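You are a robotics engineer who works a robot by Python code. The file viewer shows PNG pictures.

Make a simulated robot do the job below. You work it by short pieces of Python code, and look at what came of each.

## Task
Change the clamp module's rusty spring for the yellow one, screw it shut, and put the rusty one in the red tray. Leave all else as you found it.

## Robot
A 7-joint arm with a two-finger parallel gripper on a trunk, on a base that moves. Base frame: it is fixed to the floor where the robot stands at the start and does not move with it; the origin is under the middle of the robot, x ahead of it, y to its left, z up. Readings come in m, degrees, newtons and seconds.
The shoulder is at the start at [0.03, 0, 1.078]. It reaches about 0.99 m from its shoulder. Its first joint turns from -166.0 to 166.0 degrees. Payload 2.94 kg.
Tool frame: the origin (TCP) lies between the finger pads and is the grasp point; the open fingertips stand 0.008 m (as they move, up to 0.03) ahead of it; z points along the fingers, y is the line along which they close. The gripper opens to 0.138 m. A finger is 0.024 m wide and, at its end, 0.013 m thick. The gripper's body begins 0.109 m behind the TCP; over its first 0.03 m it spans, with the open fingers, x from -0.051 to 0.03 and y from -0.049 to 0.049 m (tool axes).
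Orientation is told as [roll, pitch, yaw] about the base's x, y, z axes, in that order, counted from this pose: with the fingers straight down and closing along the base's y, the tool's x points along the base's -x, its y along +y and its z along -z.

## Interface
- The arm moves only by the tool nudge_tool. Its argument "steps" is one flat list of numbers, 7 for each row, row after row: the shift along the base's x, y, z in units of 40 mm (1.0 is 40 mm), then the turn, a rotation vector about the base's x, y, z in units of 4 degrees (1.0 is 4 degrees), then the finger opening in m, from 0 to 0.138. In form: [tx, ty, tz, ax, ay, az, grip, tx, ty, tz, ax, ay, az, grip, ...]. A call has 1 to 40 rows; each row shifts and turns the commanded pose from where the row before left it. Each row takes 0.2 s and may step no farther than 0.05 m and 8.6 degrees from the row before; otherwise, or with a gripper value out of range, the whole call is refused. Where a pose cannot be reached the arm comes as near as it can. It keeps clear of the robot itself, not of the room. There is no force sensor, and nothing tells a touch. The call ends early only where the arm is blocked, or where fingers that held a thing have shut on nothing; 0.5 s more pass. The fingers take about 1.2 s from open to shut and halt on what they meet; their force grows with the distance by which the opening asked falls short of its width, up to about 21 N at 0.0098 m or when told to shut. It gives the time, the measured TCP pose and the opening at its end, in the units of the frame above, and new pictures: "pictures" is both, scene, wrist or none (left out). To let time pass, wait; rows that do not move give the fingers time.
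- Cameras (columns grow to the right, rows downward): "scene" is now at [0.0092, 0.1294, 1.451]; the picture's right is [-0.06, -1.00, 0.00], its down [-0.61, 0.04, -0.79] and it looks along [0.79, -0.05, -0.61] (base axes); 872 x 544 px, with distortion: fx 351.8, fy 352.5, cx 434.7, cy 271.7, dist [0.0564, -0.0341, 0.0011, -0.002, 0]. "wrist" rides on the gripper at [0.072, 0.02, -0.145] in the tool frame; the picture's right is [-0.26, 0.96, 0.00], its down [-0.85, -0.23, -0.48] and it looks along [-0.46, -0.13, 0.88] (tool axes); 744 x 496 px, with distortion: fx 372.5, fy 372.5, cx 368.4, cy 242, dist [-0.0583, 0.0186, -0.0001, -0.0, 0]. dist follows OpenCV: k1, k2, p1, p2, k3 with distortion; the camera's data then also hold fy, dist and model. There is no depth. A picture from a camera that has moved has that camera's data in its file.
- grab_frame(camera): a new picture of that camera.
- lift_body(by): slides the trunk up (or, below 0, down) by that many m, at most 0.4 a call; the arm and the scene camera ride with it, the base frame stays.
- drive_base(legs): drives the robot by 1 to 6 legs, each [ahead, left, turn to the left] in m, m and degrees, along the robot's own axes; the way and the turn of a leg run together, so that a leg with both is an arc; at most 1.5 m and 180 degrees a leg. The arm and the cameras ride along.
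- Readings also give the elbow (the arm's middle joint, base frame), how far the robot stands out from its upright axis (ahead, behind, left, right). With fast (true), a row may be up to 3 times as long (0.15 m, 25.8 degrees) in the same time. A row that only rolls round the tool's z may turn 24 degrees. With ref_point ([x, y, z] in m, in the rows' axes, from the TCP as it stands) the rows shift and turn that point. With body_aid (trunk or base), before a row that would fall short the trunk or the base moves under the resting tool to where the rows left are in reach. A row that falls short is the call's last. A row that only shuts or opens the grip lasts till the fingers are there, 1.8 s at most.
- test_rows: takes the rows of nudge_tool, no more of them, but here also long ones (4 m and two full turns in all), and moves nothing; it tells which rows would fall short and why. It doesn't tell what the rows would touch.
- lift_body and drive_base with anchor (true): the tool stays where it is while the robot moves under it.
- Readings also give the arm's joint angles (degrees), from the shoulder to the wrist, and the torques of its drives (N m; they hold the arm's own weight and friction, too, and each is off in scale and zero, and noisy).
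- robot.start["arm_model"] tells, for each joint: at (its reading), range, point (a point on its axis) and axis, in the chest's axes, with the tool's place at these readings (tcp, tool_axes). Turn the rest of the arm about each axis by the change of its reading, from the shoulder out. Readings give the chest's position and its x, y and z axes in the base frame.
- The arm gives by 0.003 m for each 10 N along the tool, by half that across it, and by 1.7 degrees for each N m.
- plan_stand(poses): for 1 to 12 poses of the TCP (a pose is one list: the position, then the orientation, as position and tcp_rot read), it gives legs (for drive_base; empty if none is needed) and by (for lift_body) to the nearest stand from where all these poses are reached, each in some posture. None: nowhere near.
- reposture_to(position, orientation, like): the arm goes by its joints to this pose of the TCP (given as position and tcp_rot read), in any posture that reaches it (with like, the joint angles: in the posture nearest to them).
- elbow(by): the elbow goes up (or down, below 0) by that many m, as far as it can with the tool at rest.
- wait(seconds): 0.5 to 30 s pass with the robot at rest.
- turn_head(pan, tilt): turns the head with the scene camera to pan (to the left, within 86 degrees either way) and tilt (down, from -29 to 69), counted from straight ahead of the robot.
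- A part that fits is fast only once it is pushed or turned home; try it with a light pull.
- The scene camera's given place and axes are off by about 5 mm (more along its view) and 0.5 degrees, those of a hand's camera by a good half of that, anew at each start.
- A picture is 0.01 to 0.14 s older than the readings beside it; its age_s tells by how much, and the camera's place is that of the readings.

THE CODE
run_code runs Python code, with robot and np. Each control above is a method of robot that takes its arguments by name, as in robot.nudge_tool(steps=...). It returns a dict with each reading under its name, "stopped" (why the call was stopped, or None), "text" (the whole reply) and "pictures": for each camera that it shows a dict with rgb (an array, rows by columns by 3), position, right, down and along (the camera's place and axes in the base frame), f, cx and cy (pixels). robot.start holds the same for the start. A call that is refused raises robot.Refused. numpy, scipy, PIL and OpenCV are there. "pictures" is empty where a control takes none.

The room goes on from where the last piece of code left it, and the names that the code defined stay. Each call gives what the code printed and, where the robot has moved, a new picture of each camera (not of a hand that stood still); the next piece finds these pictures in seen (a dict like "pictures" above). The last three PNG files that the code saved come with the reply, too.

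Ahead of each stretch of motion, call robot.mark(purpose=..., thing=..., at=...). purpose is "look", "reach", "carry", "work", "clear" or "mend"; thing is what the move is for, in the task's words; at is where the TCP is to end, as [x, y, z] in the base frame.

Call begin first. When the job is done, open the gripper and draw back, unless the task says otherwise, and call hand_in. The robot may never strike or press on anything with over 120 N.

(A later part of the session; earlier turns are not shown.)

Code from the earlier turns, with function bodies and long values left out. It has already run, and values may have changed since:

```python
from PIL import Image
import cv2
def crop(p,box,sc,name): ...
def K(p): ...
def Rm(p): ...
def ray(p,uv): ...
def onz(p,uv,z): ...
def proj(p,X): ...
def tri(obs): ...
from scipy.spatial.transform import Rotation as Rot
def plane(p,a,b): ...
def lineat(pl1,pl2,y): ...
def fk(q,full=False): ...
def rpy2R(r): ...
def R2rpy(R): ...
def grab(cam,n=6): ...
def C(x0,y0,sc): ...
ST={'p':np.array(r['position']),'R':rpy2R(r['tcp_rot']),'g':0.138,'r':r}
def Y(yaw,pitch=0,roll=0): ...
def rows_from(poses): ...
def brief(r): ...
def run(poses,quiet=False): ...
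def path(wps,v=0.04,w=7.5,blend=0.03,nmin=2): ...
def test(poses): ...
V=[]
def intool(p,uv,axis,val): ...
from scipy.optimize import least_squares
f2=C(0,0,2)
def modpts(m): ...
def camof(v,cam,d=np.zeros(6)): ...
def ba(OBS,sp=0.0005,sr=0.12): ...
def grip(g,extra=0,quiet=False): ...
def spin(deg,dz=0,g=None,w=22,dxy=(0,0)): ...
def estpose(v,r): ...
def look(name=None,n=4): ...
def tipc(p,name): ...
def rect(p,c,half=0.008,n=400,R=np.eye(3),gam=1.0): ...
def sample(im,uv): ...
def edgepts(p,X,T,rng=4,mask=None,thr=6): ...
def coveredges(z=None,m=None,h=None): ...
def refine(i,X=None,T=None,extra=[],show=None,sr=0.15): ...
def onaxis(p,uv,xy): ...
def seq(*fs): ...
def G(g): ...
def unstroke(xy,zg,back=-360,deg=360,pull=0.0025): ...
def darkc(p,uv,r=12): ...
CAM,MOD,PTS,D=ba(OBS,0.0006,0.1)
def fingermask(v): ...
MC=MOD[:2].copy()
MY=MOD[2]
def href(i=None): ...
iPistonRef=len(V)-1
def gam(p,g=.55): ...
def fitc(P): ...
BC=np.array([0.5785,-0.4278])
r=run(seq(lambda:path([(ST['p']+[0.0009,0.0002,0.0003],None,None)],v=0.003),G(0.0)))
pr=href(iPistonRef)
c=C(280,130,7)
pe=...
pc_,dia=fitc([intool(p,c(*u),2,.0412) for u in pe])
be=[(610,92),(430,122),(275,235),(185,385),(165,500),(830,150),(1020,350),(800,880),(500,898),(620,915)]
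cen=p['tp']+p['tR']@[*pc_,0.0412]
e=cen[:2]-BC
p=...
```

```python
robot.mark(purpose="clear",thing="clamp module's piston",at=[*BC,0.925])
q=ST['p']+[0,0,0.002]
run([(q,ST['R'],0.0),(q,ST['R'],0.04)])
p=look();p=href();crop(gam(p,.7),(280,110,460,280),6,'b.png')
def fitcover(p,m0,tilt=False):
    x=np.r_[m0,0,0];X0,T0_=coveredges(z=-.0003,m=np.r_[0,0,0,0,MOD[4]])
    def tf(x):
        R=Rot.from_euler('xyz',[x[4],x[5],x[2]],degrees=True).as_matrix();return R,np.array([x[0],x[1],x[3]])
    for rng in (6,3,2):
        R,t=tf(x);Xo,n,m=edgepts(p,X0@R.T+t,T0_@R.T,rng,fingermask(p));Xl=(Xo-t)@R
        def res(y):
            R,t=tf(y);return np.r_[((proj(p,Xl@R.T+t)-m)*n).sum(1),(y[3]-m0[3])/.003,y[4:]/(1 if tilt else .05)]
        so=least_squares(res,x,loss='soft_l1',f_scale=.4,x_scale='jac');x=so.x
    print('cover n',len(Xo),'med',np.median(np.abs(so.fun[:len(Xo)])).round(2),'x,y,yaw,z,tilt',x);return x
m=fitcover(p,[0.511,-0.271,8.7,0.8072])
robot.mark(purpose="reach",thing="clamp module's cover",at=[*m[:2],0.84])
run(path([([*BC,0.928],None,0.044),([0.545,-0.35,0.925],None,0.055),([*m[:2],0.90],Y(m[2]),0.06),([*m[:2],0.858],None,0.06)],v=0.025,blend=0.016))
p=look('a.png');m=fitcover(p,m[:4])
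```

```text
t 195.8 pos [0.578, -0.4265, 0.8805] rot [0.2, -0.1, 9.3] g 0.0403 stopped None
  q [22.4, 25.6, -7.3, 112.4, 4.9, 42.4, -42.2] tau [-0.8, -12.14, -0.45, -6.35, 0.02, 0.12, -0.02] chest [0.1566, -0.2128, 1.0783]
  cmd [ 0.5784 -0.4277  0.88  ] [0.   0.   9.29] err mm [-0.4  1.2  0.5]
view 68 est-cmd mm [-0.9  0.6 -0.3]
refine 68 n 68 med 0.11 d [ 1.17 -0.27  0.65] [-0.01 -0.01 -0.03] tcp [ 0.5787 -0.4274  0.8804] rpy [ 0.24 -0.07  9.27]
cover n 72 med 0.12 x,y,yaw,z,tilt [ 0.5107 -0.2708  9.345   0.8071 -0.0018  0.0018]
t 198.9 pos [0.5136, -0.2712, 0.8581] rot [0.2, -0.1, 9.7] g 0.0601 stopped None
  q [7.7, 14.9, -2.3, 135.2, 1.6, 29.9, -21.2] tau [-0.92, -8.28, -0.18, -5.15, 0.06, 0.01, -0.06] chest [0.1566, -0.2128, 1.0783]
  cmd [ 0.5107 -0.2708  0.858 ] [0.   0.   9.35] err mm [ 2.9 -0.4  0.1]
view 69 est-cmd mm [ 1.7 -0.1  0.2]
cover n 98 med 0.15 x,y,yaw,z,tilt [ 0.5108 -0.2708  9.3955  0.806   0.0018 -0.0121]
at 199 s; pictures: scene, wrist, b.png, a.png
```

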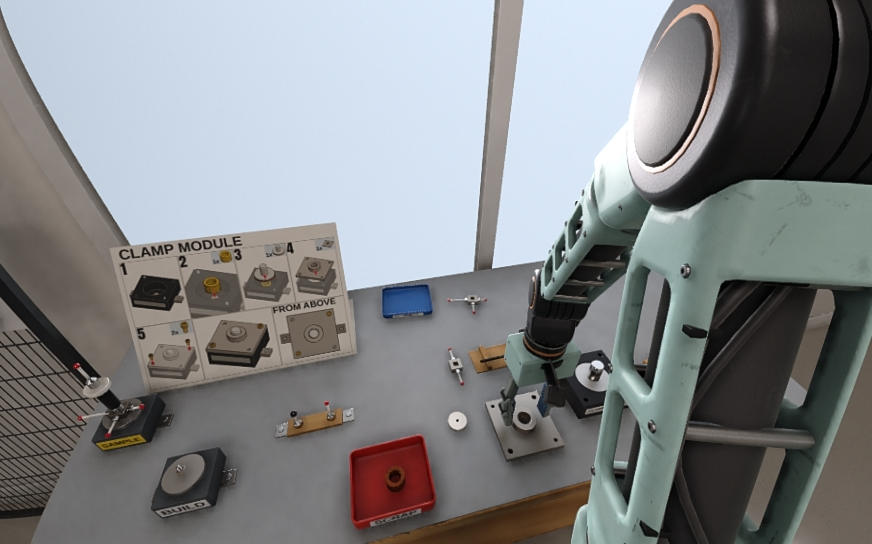

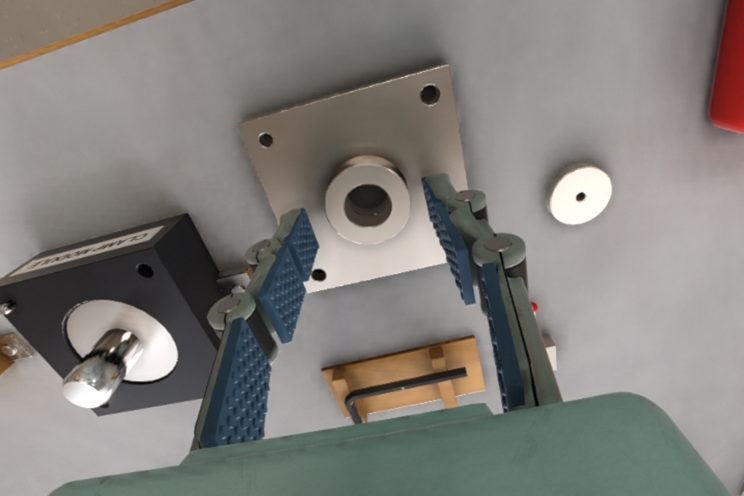

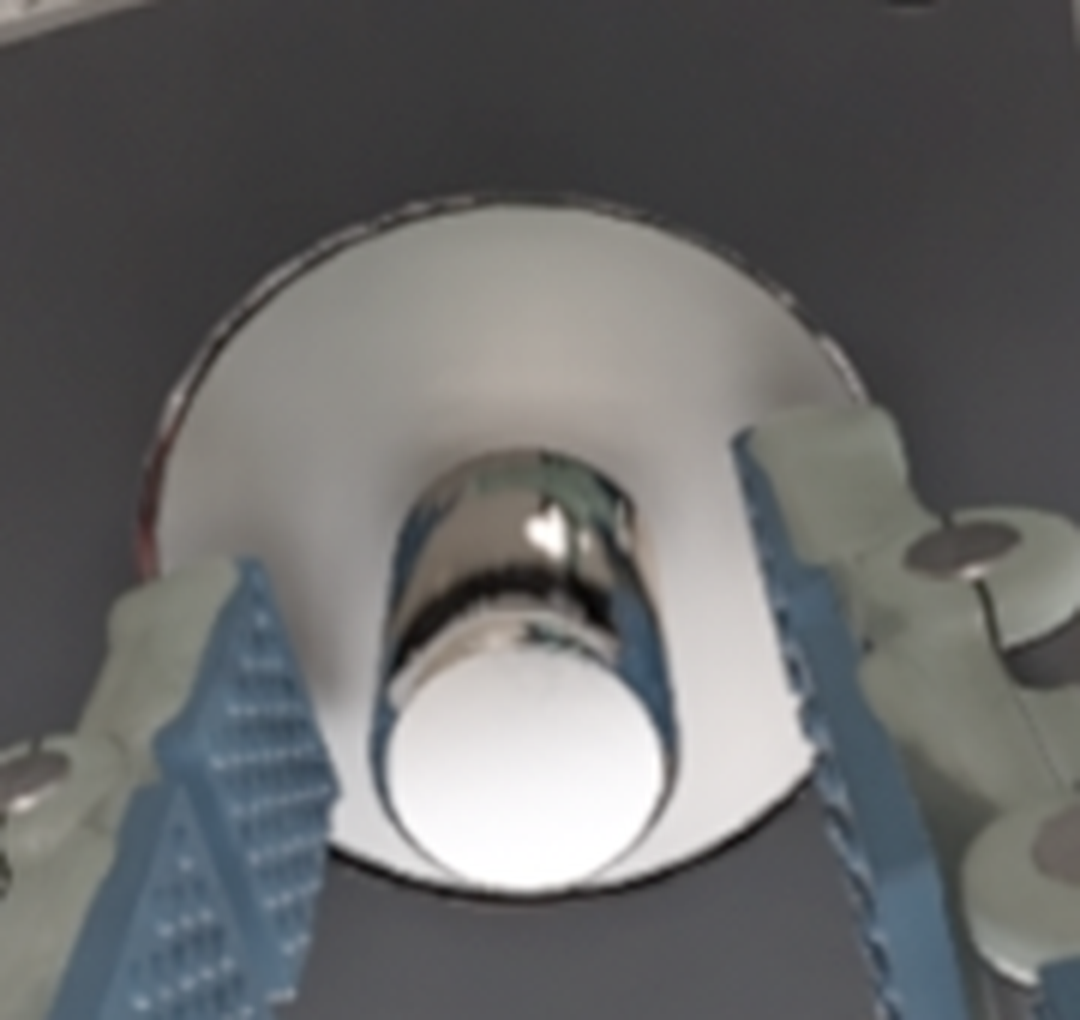

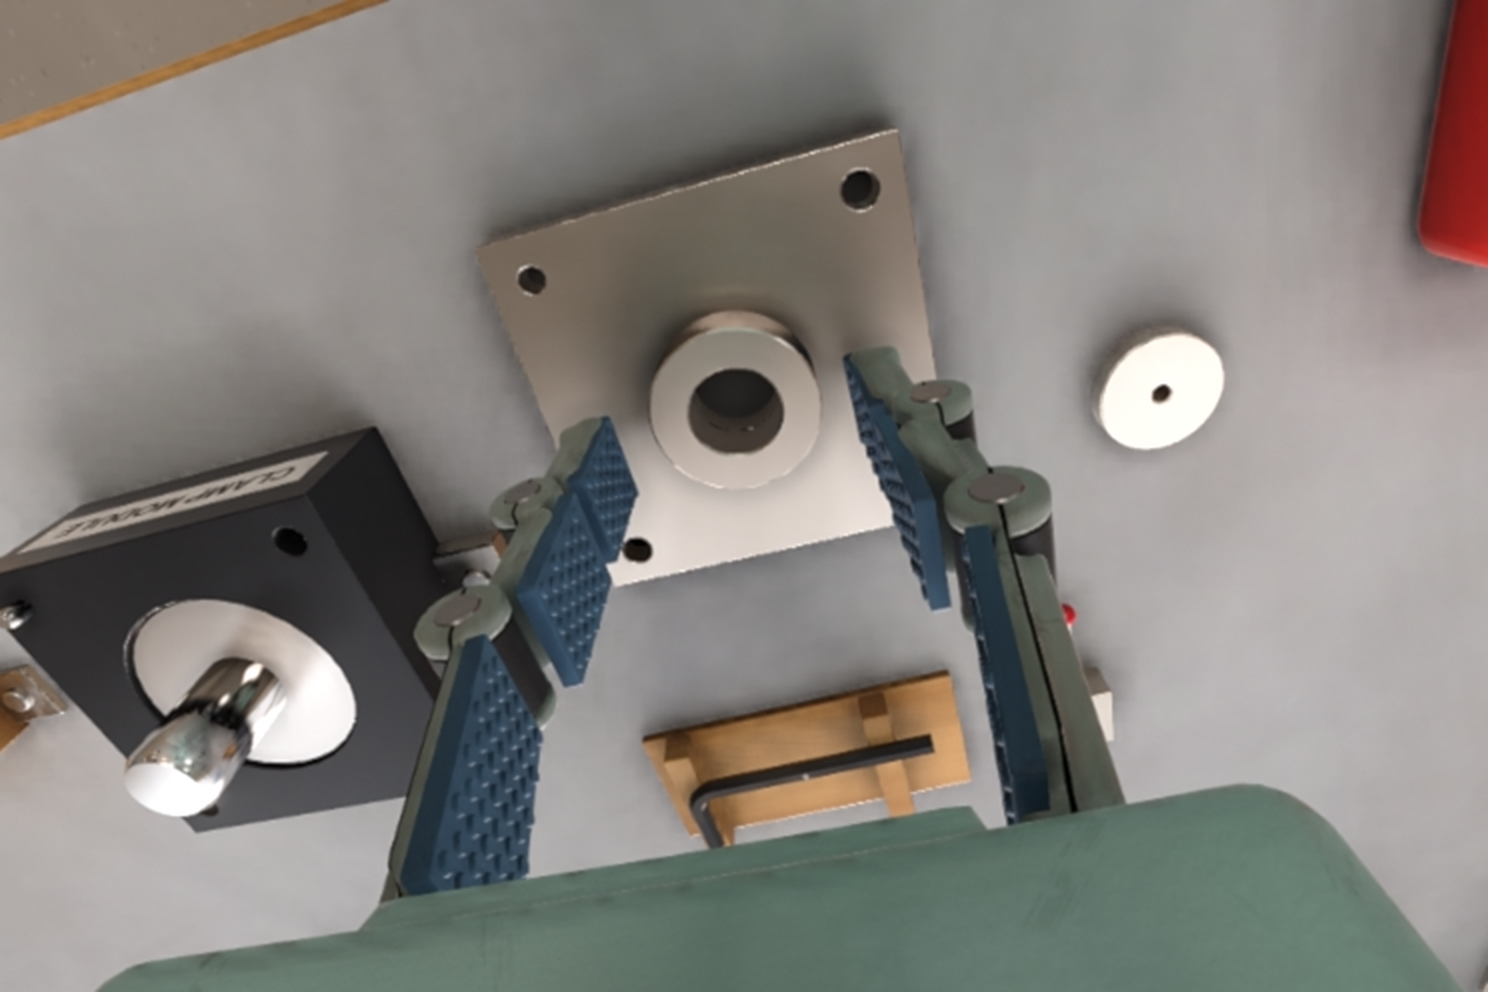

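```python
r=run(seq(lambda:path([([m[0]-0.0005,m[1],0.8388],Y(m[2]-0.1,0,-0.15),0.056)],v=0.007),G(0.0)))
p=look();m=fitcover(p,m[:4]);assert 0.043<r['grip_width']<0.048
robot.mark(purpose="carry",thing="clamp module's cover",at=[*MC,0.882])
run(path([([*ST['p'][:2],0.94],None,None),([*MC,0.94],None,None),([*MC,0.929],None,None)],v=0.022,blend=0.022))
p=look('a.png');m=fitcover(p,[*MC,MY,p['tp'][2]-0.0325],True)
```

```text
t 201.7 pos [0.5117, -0.2711, 0.84] rot [0.0, 0.0, 9.4] g 0.0461 stopped None
  q [7.5, 17.8, -2.4, 135.9, 1.7, 26.3, -20.9] tau [-0.65, -8.0, 0.0, -4.25, 0.05, 0.04, -0.14] chest [0.1565, -0.2128, 1.0784]
  cmd [ 0.5103 -0.2708  0.8388] [-0.15  0.    9.3 ] err mm [ 1.4 -0.3  1.2]
view 70 est-cmd mm [0.5 0.  1.3]
cover n 95 med 0.19 x,y,yaw,z,tilt [ 0.5108 -0.2708  9.5341  0.8066  0.0024 -0.0225]
t 205.1 pos [0.578, -0.4265, 0.9293] rot [0.0, 0.1, 9.4] g 0.0461 stopped None
  q [20.6, 20.5, -9.2, 110.5, 4.2, 49.4, -41.5] tau [-0.74, -15.46, -0.9, -9.91, -0.03, 0.09, -0.08] chest [0.1572, -0.2131, 1.0783]
  cmd [ 0.5782 -0.4279  0.929 ] [-0.15  0.    9.3 ] err mm [-0.2  1.4  0.3]
view 71 est-cmd mm [-0.2  1.  -0.1]
cover n 86 med 0.18 x,y,yaw,z,tilt [ 0.577  -0.4271  9.2588  0.895  -0.0534 -2.0514]
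at 205 s; pictures: scene, wrist, a.png
```

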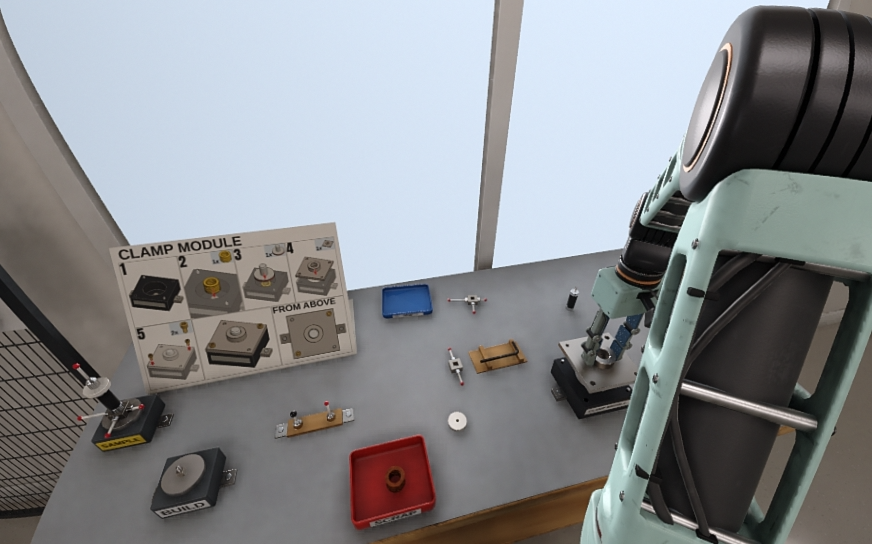

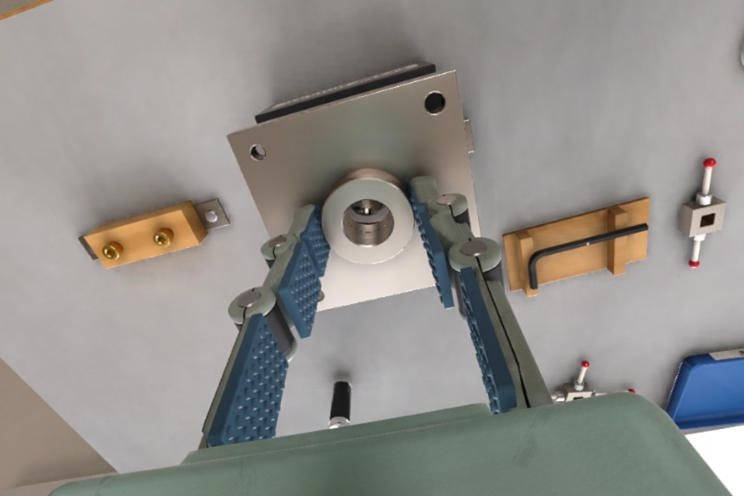

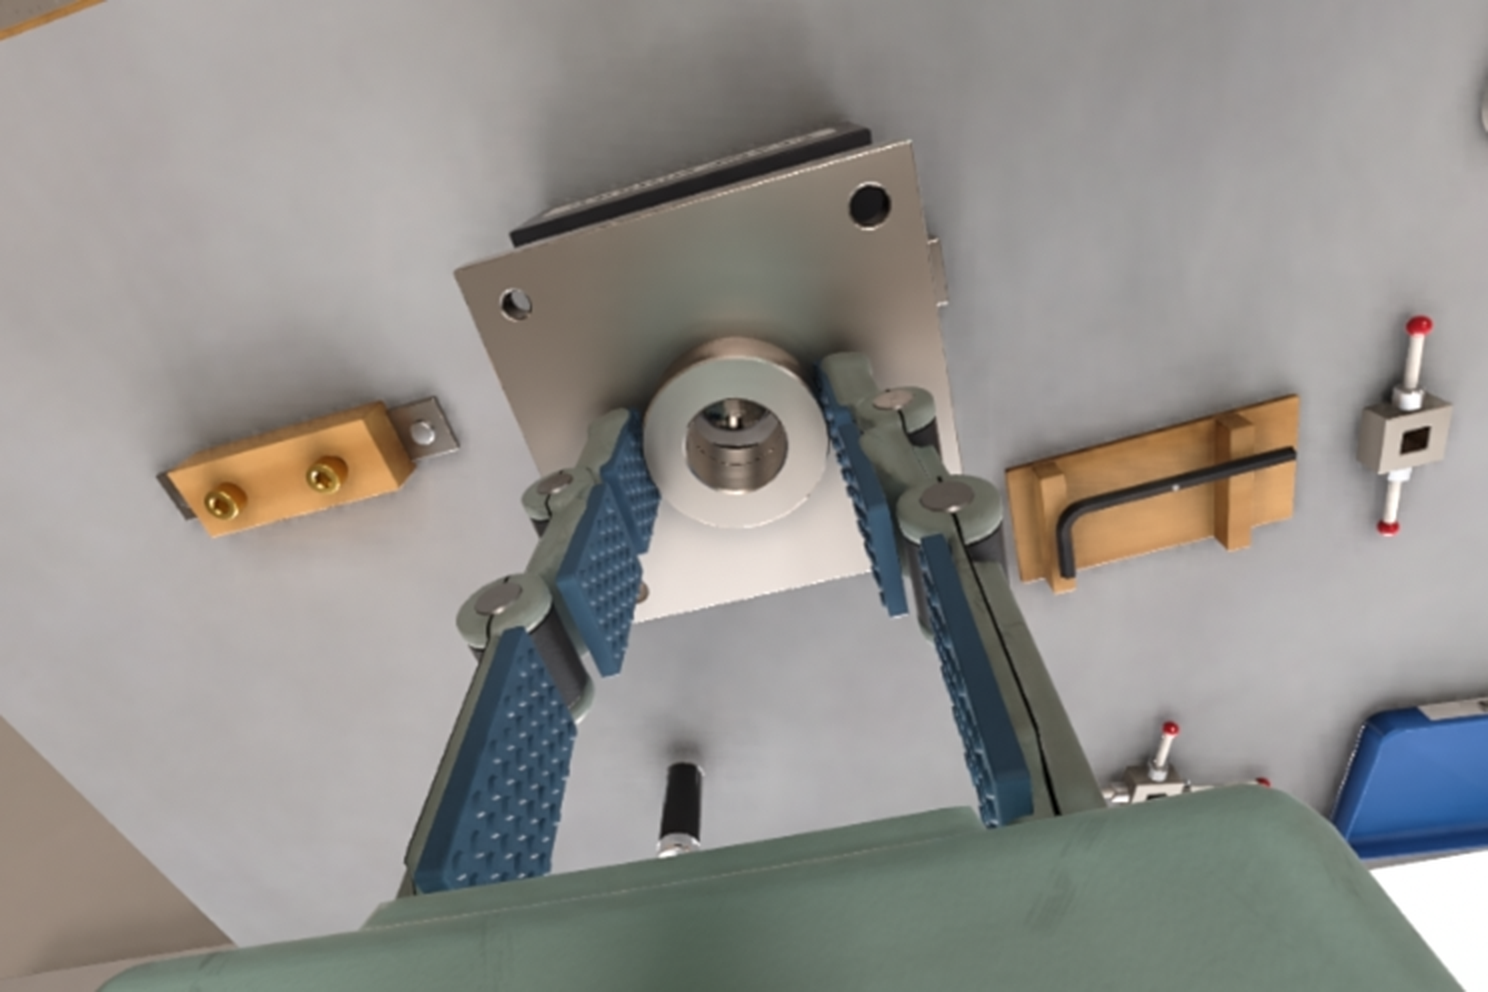

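```python
def inhand(i):
    p=camof(V[i],CAM);x=fitcover(p,[*p['tp'][:2],R2rpy(p['tR'])[2],p['tp'][2]-0.033],True)
    x2=fitcover(p,[*p['tp'][:2],R2rpy(p['tR'])[2],p['tp'][2]-0.033],False)
    print('  in hand',i,(np.array([x2[0],x2[1],x2[3]])-p['tp'])*1e3,x2[2]-R2rpy(p['tR'])[2])
for i in(37,38,70,71):inhand(i)
def lk(ia,ib,pts,guess=None,w=15):
    g=lambda v:cv2.cvtColor(v['rgb'],cv2.COLOR_RGB2GRAY)
    A,B=g(V[ia]),g(V[ib]);out=[];sc=[]
    for k,u in enumerate(pts):
        gu=u if guess is None else guess[k]
        t=cv2.resize(cv2.getRectSubPix(A,(w,w),tuple(map(float,u)),patchType=cv2.CV_32F),None,fx=8,fy=8,interpolation=cv2.INTER_CUBIC)
        s_=cv2.resize(cv2.getRectSubPix(B,(w+12,w+12),tuple(map(float,gu)),patchType=cv2.CV_32F),None,fx=8,fy=8,interpolation=cv2.INTER_CUBIC)
        rr=cv2.matchTemplate(s_,t,cv2.TM_CCOEFF_NORMED);_,mx,_,loc=cv2.minMaxLoc(rr);out.append(np.array(gu)+np.array(loc)/8-6);sc.append(mx)
    return np.array(out),np.array(sc)
cp_=np.array([(256,152),(435,102),(368,180),(340,250),(395,250),(368,200)],float)
for i in(38,70,71):o,sc=lk(37,i,cp_,w=21);print(i,(o-cp_).round(2).tolist(),sc.round(2))
p44=href(44)
LM=np.array([onz(p44,f2(*u),z) for u,z in [((433,393),.800),((459,448),.800),((207,533),.8165),((165,467),.8165),((402,487),.8165),((1011,467),.7995),((1026,581),.7995),((1305,393),.7995),((1299,519),.7995),((1183,485),.818),((1075,574),.816),((1256,545),.812)]])
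def lmpose(i,ref):
    pr=camof(V[ref],CAM,V[ref]['d']);u=proj(pr,LM);g=proj(camof(V[i],CAM),LM);o,sc=lk(ref,i,u,g);ok=sc>.85
    def res(x): return np.r_[((proj(camof(V[i],CAM,x),LM[ok])-o[ok])/.25).ravel(),x[:3]/.001,x[3:]/np.radians(.12)]
    so=least_squares(res,np.zeros(6),loss='soft_l1',x_scale='jac');p=camof(V[i],CAM,so.x)
    print('lm',ok.sum(),'rms px',(np.sqrt(np.mean(so.fun[:-6]**2))*.25).round(2),'tcp',p['tp'],R2rpy(p['tR']).round(2));return p
for i in (48,52):href(i)
lmpose(37,48);lmpose(38,44);p=lmpose(71,44)
m=fitcover(p,[*MC,MY,p['tp'][2]-0.033])
```

```text
cover n 95 med 0.28 x,y,yaw,z,tilt [ 0.5782 -0.4278  8.5356  0.8513 -0.2946 -0.4711]
cover n 94 med 0.36 x,y,yaw,z,tilt [ 0.5783 -0.4278  8.58    0.8514  0.0004 -0.021 ]
  in hand 37 [ -0.7951  -0.3437 -32.3165] -0.6590913289248057
cover n 93 med 0.42 x,y,yaw,z,tilt [ 0.5774 -0.4283  8.6276  0.9024 -0.2094 -1.2265]
cover n 84 med 0.33 x,y,yaw,z,tilt [ 0.5779 -0.428   8.9988  0.9024  0.0015 -0.0959]
  in hand 38 [ -0.5524  -0.0846 -32.9954] -0.20985643397667708
cover n 95 med 0.13 x,y,yaw,z,tilt [ 0.5108 -0.2709  9.5318  0.8064  0.2356 -0.4961]
cover n 95 med 0.22 x,y,yaw,z,tilt [ 0.5108 -0.2708  9.5332  0.8067  0.0024 -0.0208]
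  in hand 70 [  0.0535  -0.0512 -33.4519] 0.18863644818670444
cover n 89 med 0.22 x,y,yaw,z,tilt [ 0.5771 -0.4271  9.0825  0.895  -0.1499 -2.0404]
cover n 89 med 0.52 x,y,yaw,z,tilt [ 0.5775 -0.4273  8.5721  0.8951  0.0013 -1.023 ]
  in hand 71 [ -0.5333  -0.4513 -33.7891] -0.7443801575159625
38 [[0.0, 0.0], [-0.5, 0.0], [-0.25, -0.5], [-0.88, 0.5], [5.5, -4.25], [-6.0, 3.12]] [0.68 0.95 0.83 0.76 0.27 0.64]
70 [[0.12, 0.38], [0.0, 0.5], [-3.12, 0.12], [-1.0, 1.0], [6.0, -3.25], [2.62, 3.0]] [0.93 0.96 0.83 0.72 0.16 0.66]
71 [[1.5, -0.38], [-0.62, 0.38], [-0.62, -0.75], [-0.75, 0.12], [-4.12, 3.5], [0.25, 1.0]] [0.7  0.97 0.58 0.75 0.21 0.67]
refine 44 n 71 med 0.11 d [-0.13 -0.11  0.13] [-0.01  0.01 -0.01] tcp [ 0.5801 -0.4281  0.9263] rpy [ 0.01 -0.21  9.31]
refine 48 n 70 med 0.11 d [0.37 0.06 0.2 ] [ 0.   -0.01  0.01] tcp [ 0.5773 -0.4282  0.8839] rpy [ 0.15 -0.21  9.36]
refine 52 n 75 med 0.12 d [ 0.04 -0.02  0.49] [-0.01  0.   -0.01] tcp [ 0.5777 -0.4274  0.9019] rpy [-0.06 -0.03  9.16]
lm 12 rms px 0.39 tcp [ 0.5789 -0.4277  0.884 ] [ 0.03 -0.1   9.15]
lm 10 rms px 0.3 tcp [ 0.579  -0.4279  0.9356] [0.12 0.01 9.17]
lm 12 rms px 0.74 tcp [ 0.5783 -0.4272  0.929 ] [0.14 0.02 9.25]
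cover n 88 med 0.52 x,y,yaw,z,tilt [ 0.5778 -0.4276  8.5197  0.8952  0.0014 -1.052 ]
at 205 s; pictures: none, as the robot has not moved
```

```python
def tile(i,boxes,sc):
    return np.hstack([np.array(Image.fromarray(V[i]['rgb']).crop(b).resize(((b[2]-b[0])*sc,(b[3]-b[1])*sc),Image.LANCZOS)) for b in boxes])
bx=[(220,120,270,170),(415,65,465,115),(343,198,393,248)]
Image.fromarray(np.vstack([tile(i,bx,10) for i in(37,70,71)])).save('a.png')
```

```text
at 205 s; pictures: a.png
```

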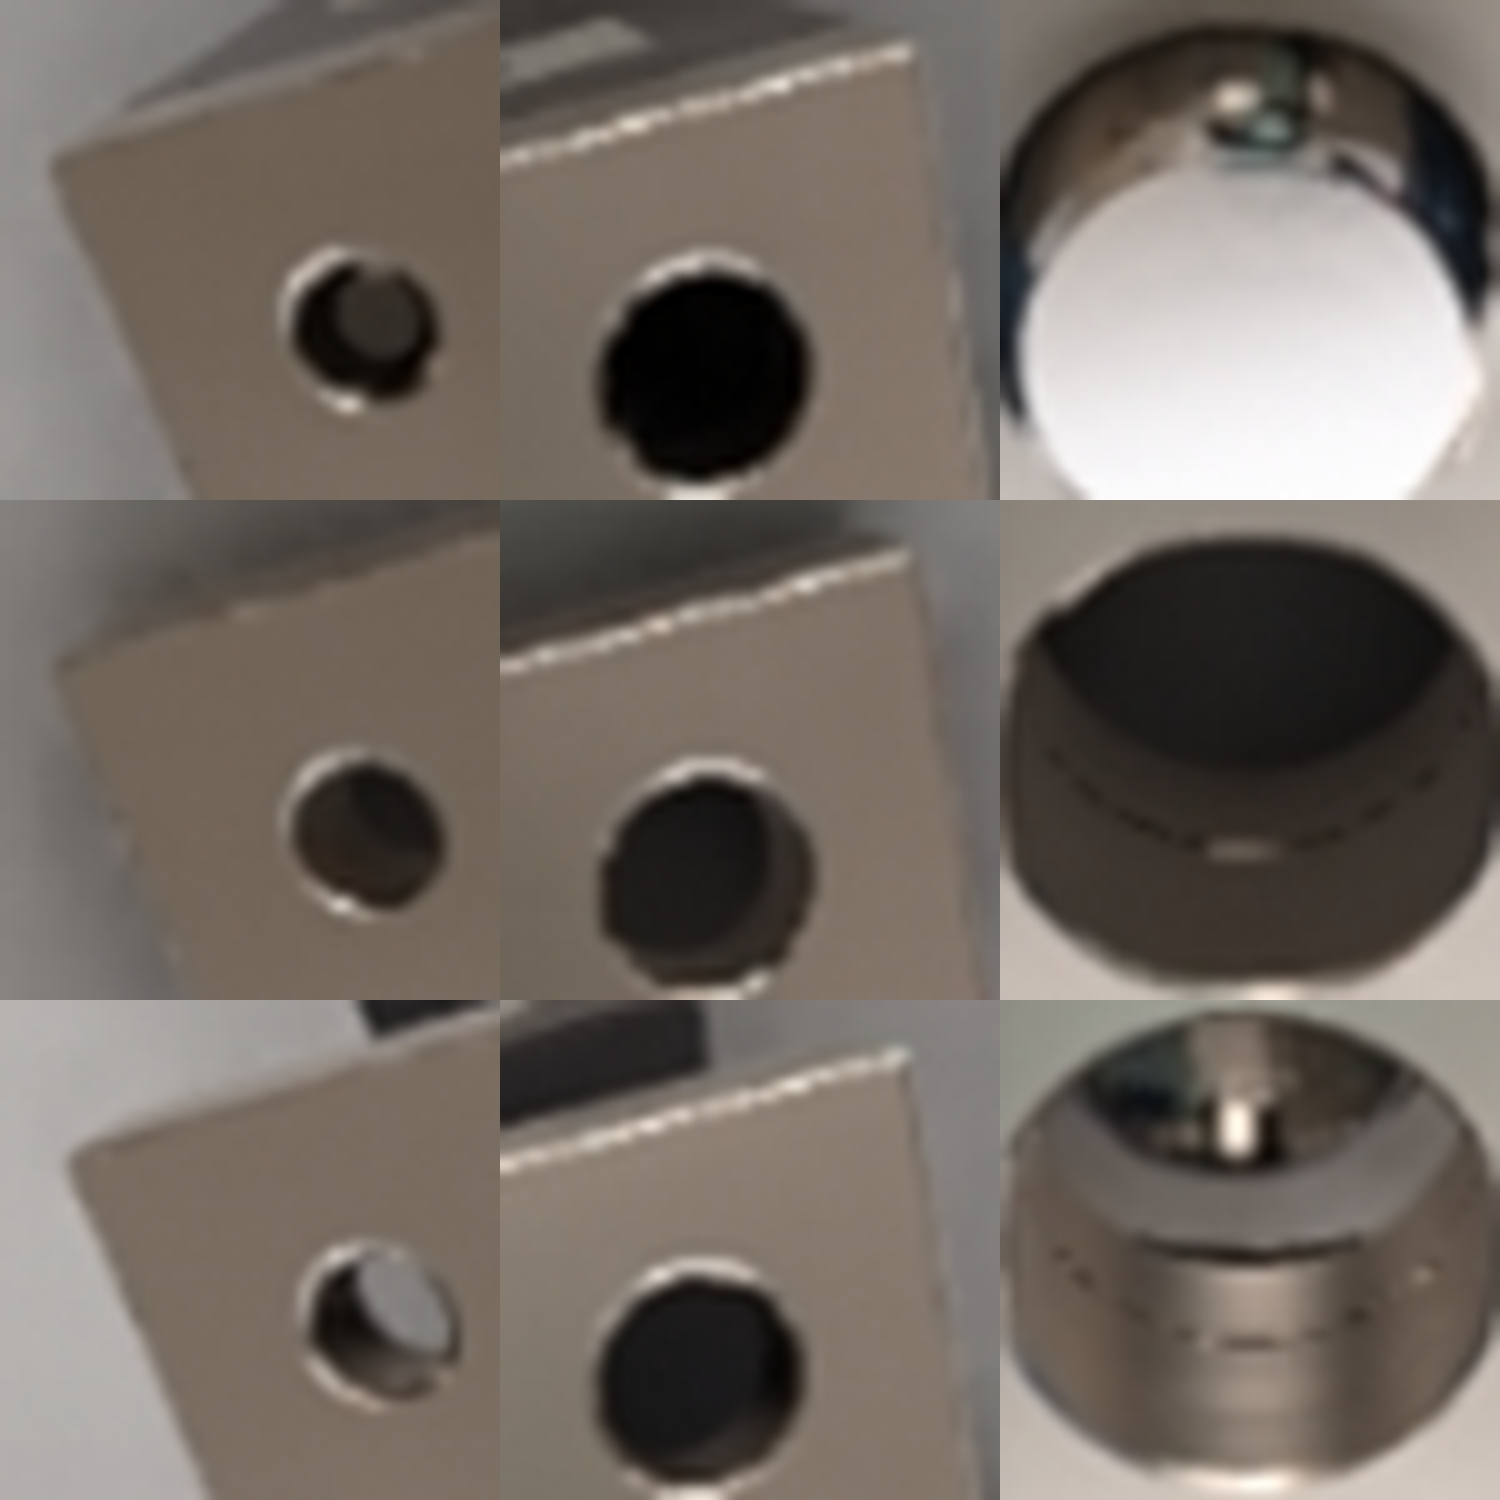

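```python
LOC={'cFR':(-.0557,-.0557,-.0003),'pinR':(-.044,-.044,0),'cFL':(-.0557,.0557,-.0003),'A':(-.044,.044,0),'bh':(0,0,.0145)}
def cover6(p,uv):
    X0,T0_=coveredges(z=-.0003,m=np.r_[0,0,0,0,MOD[4]]);kp=np.r_[0:80,120:160];X0,T0_=X0[kp],T0_[kp]
    x=np.r_[p['tp'][:2],R2rpy(p['tR'])[2],p['tp'][2]-.0335,0,-1.]
    tf=lambda x:(Rot.from_euler('xyz',[x[4],x[5],x[2]],degrees=True).as_matrix(),np.array([x[0],x[1],x[3]]))
    L_=np.array([LOC[k] for k in uv]);U=np.array(list(uv.values()))
    for rng in (3,2):
        R,t=tf(x);Xo,n,mm=edgepts(p,X0@R.T+t,T0_@R.T,rng,fingermask(p));Xl=(Xo-t)@R
        def res(y):
            R,t=tf(y);return np.r_[((proj(p,Xl@R.T+t)-mm)*n).sum(1)/1.2,((proj(p,L_@R.T+t)-U)/.3).ravel()]
        so=least_squares(res,x,loss='soft_l1',x_scale='jac');x=so.x
    R,t=tf(x);print('cover6',x,'in tool',(p['tR'].T@(t-p['tp'])*1e3).round(2),'res',(so.fun[-2*len(U):]*.3).round(1));return R,t
def mk(a): return {'cFR':(219.5+a[0],119.5+a[1]),'pinR':(219.5+a[2],119.5+a[3]),'cFL':(414.5+a[4],64.5+a[5]),'A':(414.5+a[6],64.5+a[7]),'bh':(342.5+a[8],197.5+a[9])}
p37=lmpose(37,48);R37,t37=cover6(p37,mk([4.8,15.9,35.9,32.8,41.8,4.2,20.4,37.6,24.8,25.8]))
cover6(camof(V[70],CAM),mk([5.1,16.2,36.2,33.3,41.6,4.7,20.6,38.0,25,26.5]))
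p=lmpose(71,44);R71,t71=cover6(p,mk([6.4,15.6,37.8,32.4,41.2,4.6,20.0,37.9,24.9,25.1]))
Rin=p['tR'].T@R71;tin=p['tR'].T@(t71-p['tp'])
RCV=Rot.from_euler('z',MY,degrees=True).as_matrix()@Rot.from_euler('y',-0.3,degrees=True).as_matrix()@Rin.T
TCV=np.array([0.5783,-0.4278,0.8502])-RCV@tin;print('target',TCV,R2rpy(RCV))
```

```text
lm 12 rms px 0.39 tcp [ 0.5789 -0.4277  0.884 ] [ 0.03 -0.1   9.15]
cover6 [ 0.5787 -0.4278  9.2104  0.8509  0.2366 -0.0884] in tool [ 0.26 -0.01 33.09] res [-0.4  0.1  0.5  0.1  0.1 -0.3  0.4  0.3 -0.2 -0.2]
cover6 [ 0.5108 -0.2708  9.3456  0.8067 -0.1227 -0.3129] in tool [-0.06 -0.07 33.48] res [-0.2  0.1  0.5 -0.  -0.1 -0.  -0.1  0.4 -0.2 -0.9]
lm 12 rms px 0.74 tcp [ 0.5783 -0.4272  0.929 ] [0.14 0.02 9.25]
cover6 [ 0.5784 -0.4272  9.1845  0.8945 -0.139  -1.0832] in tool [-0.13 -0.05 34.44] res [-0.2 -0.  -0.1  0.1 -0.3  0.1  0.2  0.2 -0.  -0.6]
target [ 0.5787 -0.4279  0.8846] [0.2768 0.8005 9.3609]
at 205 s; pictures: none, as the robot has not moved
```

```python
ST['R']=Y(9.3,0.03,0.08);ST['p']=ST['p']+np.array([0,0.0003,0])
RCV=Y(9.35,0.8,0.15)
run(path([([*TCV[:2],0.9235],RCV,None)],v=0.002))
look();p=lmpose(len(V)-1,44);e=(p['tp']+p['tR']@(tin+[0,0,.01]))[:2]-[0.5783,-0.4276];print('err',e*1e3)
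if np.linalg.norm(e)<0.0014:
    run(path([([*(ST['p'][:2]-0.5*e),0.897],None,None)],v=0.004))
    look();p=lmpose(len(V)-1,52);e=(p['tp']+p['tR']@(tin+[0,0,.01]))[:2]-[0.5783,-0.4278];print('err',e*1e3)
crop(p,(200,40,520,320),4.5,'a.png')
Image.fromarray(np.vstack([tile(i,bx,10) for i in(71,len(V)-1)])).save('b.png')
```

```text
t 206.5 pos [0.5798, -0.4259, 0.9241] rot [0.1, 0.7, 9.3] g 0.0461 stopped None
  q [20.5, 21.4, -9.1, 110.2, 4.1, 49.3, -41.3] tau [-1.12, -15.6, -0.79, -9.68, -0.13, 0.04, 0.01] chest [0.1571, -0.213, 1.0783]
  cmd [ 0.5787 -0.4279  0.9235] [0.15 0.8  9.35] err mm [1.1 2.  0.6]
view 72 est-cmd mm [0.1 1.  0.1]
lm 12 rms px 0.55 tcp [ 0.5786 -0.4272  0.924 ] [0.25 0.54 9.24]
err [0.0275 0.4738]
t 208.6 pos [0.5785, -0.4275, 0.8972] rot [0.1, 0.6, 9.3] g 0.0461 stopped None
  q [21.1, 24.1, -8.8, 111.3, 4.8, 45.5, -42.1] tau [-0.42, -15.29, -1.23, -9.88, -0.19, 0.1, -0.08] chest [0.1573, -0.2131, 1.0783]
  cmd [ 0.5787 -0.4281  0.897 ] [0.15 0.8  9.35] err mm [-0.2  0.6  0.2]
view 73 est-cmd mm [-0.5 -0.2  0.1]
lm 11 rms px 0.39 tcp [ 0.5789 -0.4285  0.8975] [0.21 0.6  9.23]
err [ 0.2825 -0.6328]
at 209 s; pictures: scene, wrist, a.png, b.png
```

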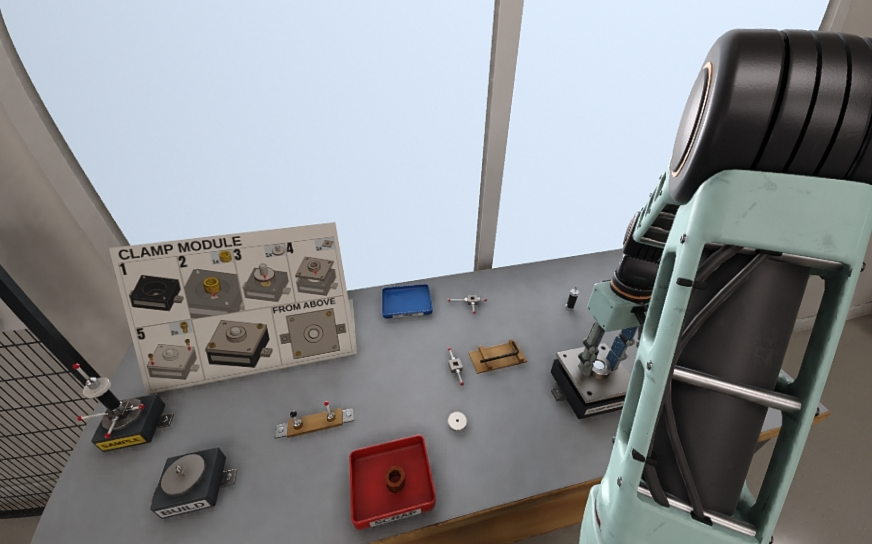

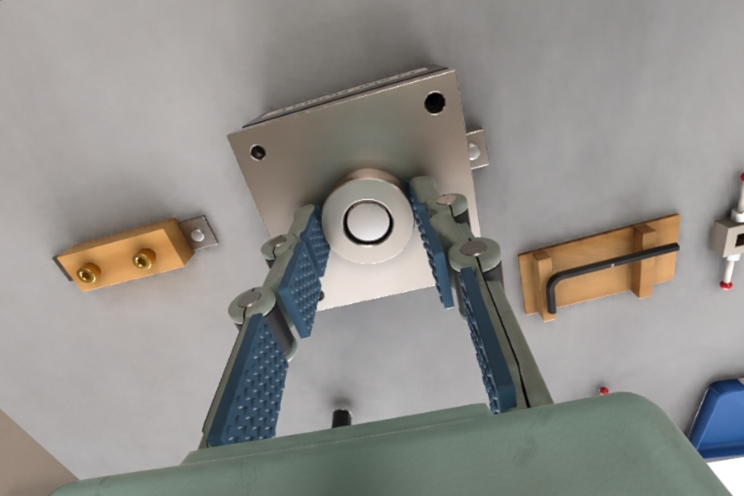

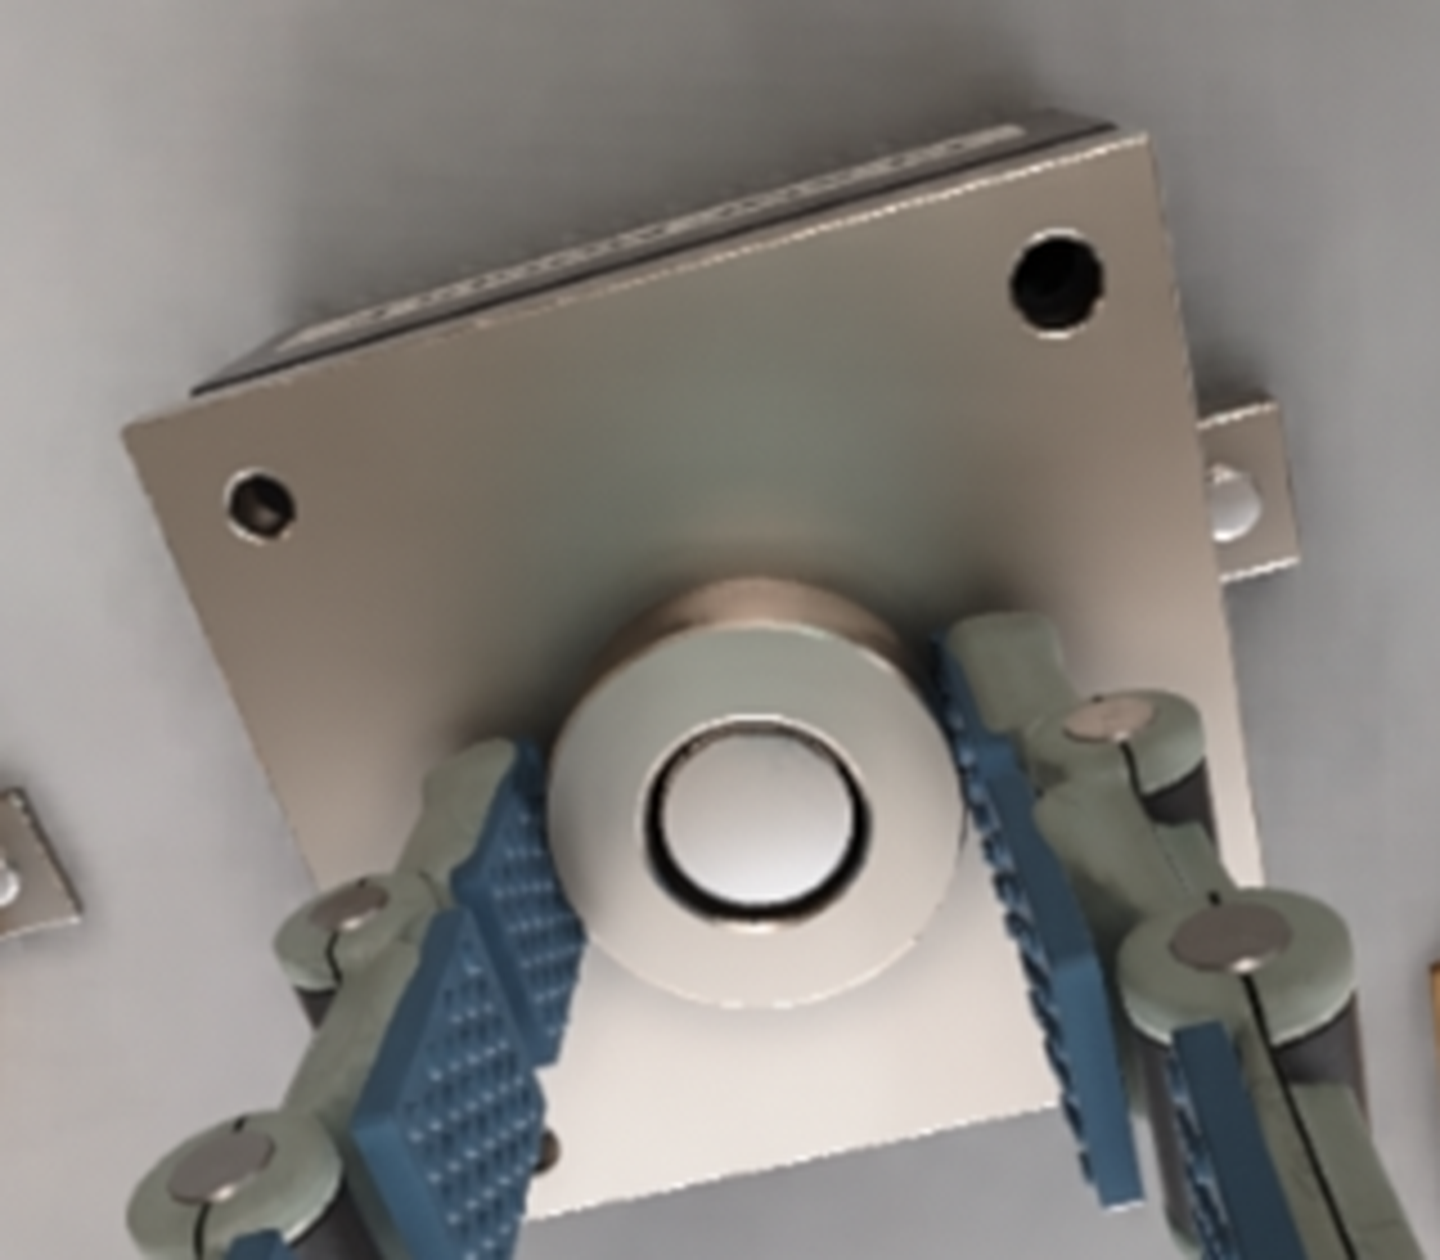

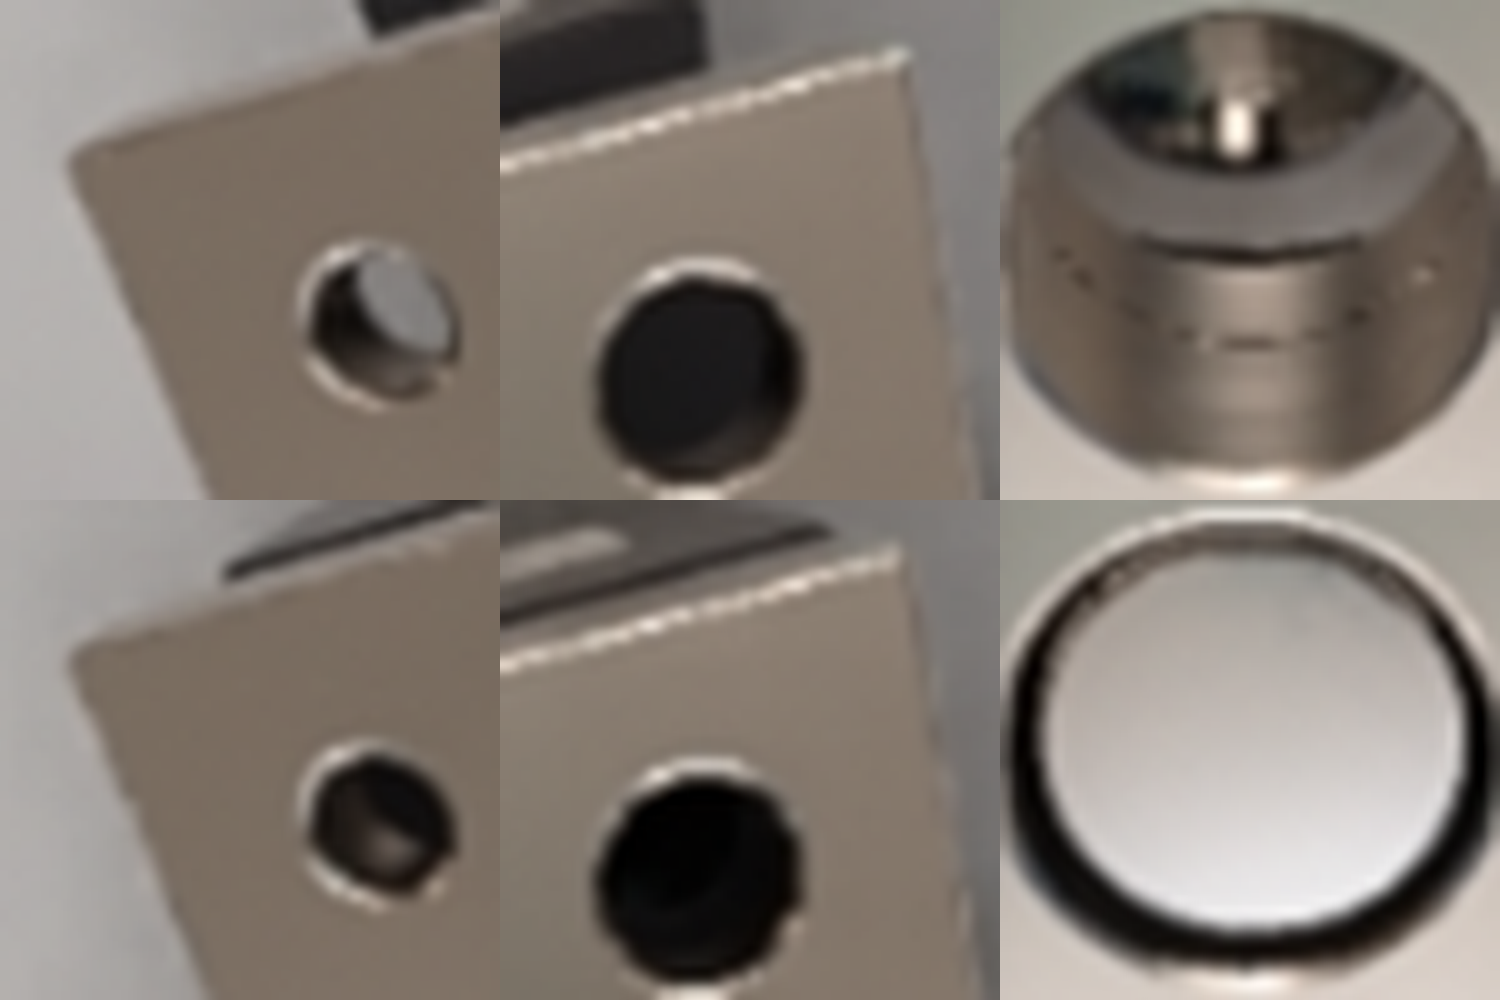

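```python
run(path([([*(ST['p'][:2]-0.6*e),0.894],Y(9.42,0.8,0.15),None),([*(ST['p'][:2]-0.6*e),0.882],None,None)],v=0.003,blend=0.001))
look();p=lmpose(len(V)-1,48);print('cover centre',p['tp']+p['tR']@tin)
crop(p,(200,40,520,320),4.5,'a.png')
Image.fromarray(np.vstack([tile(i,bx,10) for i in(37,len(V)-1)])).save('b.png')
```

```text
t 210.4 pos [0.5787, -0.4285, 0.8868] rot [0.2, 0.4, 9.3] g 0.0461 stopped None
  q [21.2, 25.4, -8.5, 111.7, 5.1, 43.7, -42.2] tau [-1.88, -11.78, -0.26, -6.69, 0.21, 0.12, 0.1] chest [0.1566, -0.213, 1.0785]
  cmd [ 0.5785 -0.4277  0.882 ] [0.15 0.8  9.42] err mm [ 0.2 -0.8  4.8]
view 74 est-cmd mm [ 0.1 -0.5  3.8]
lm 12 rms px 0.23 tcp [ 0.5792 -0.4279  0.8855] [0.2  0.4  9.23]
cover centre [ 0.579  -0.4279  0.8511]
at 210 s; pictures: scene, wrist, a.png, b.png
```

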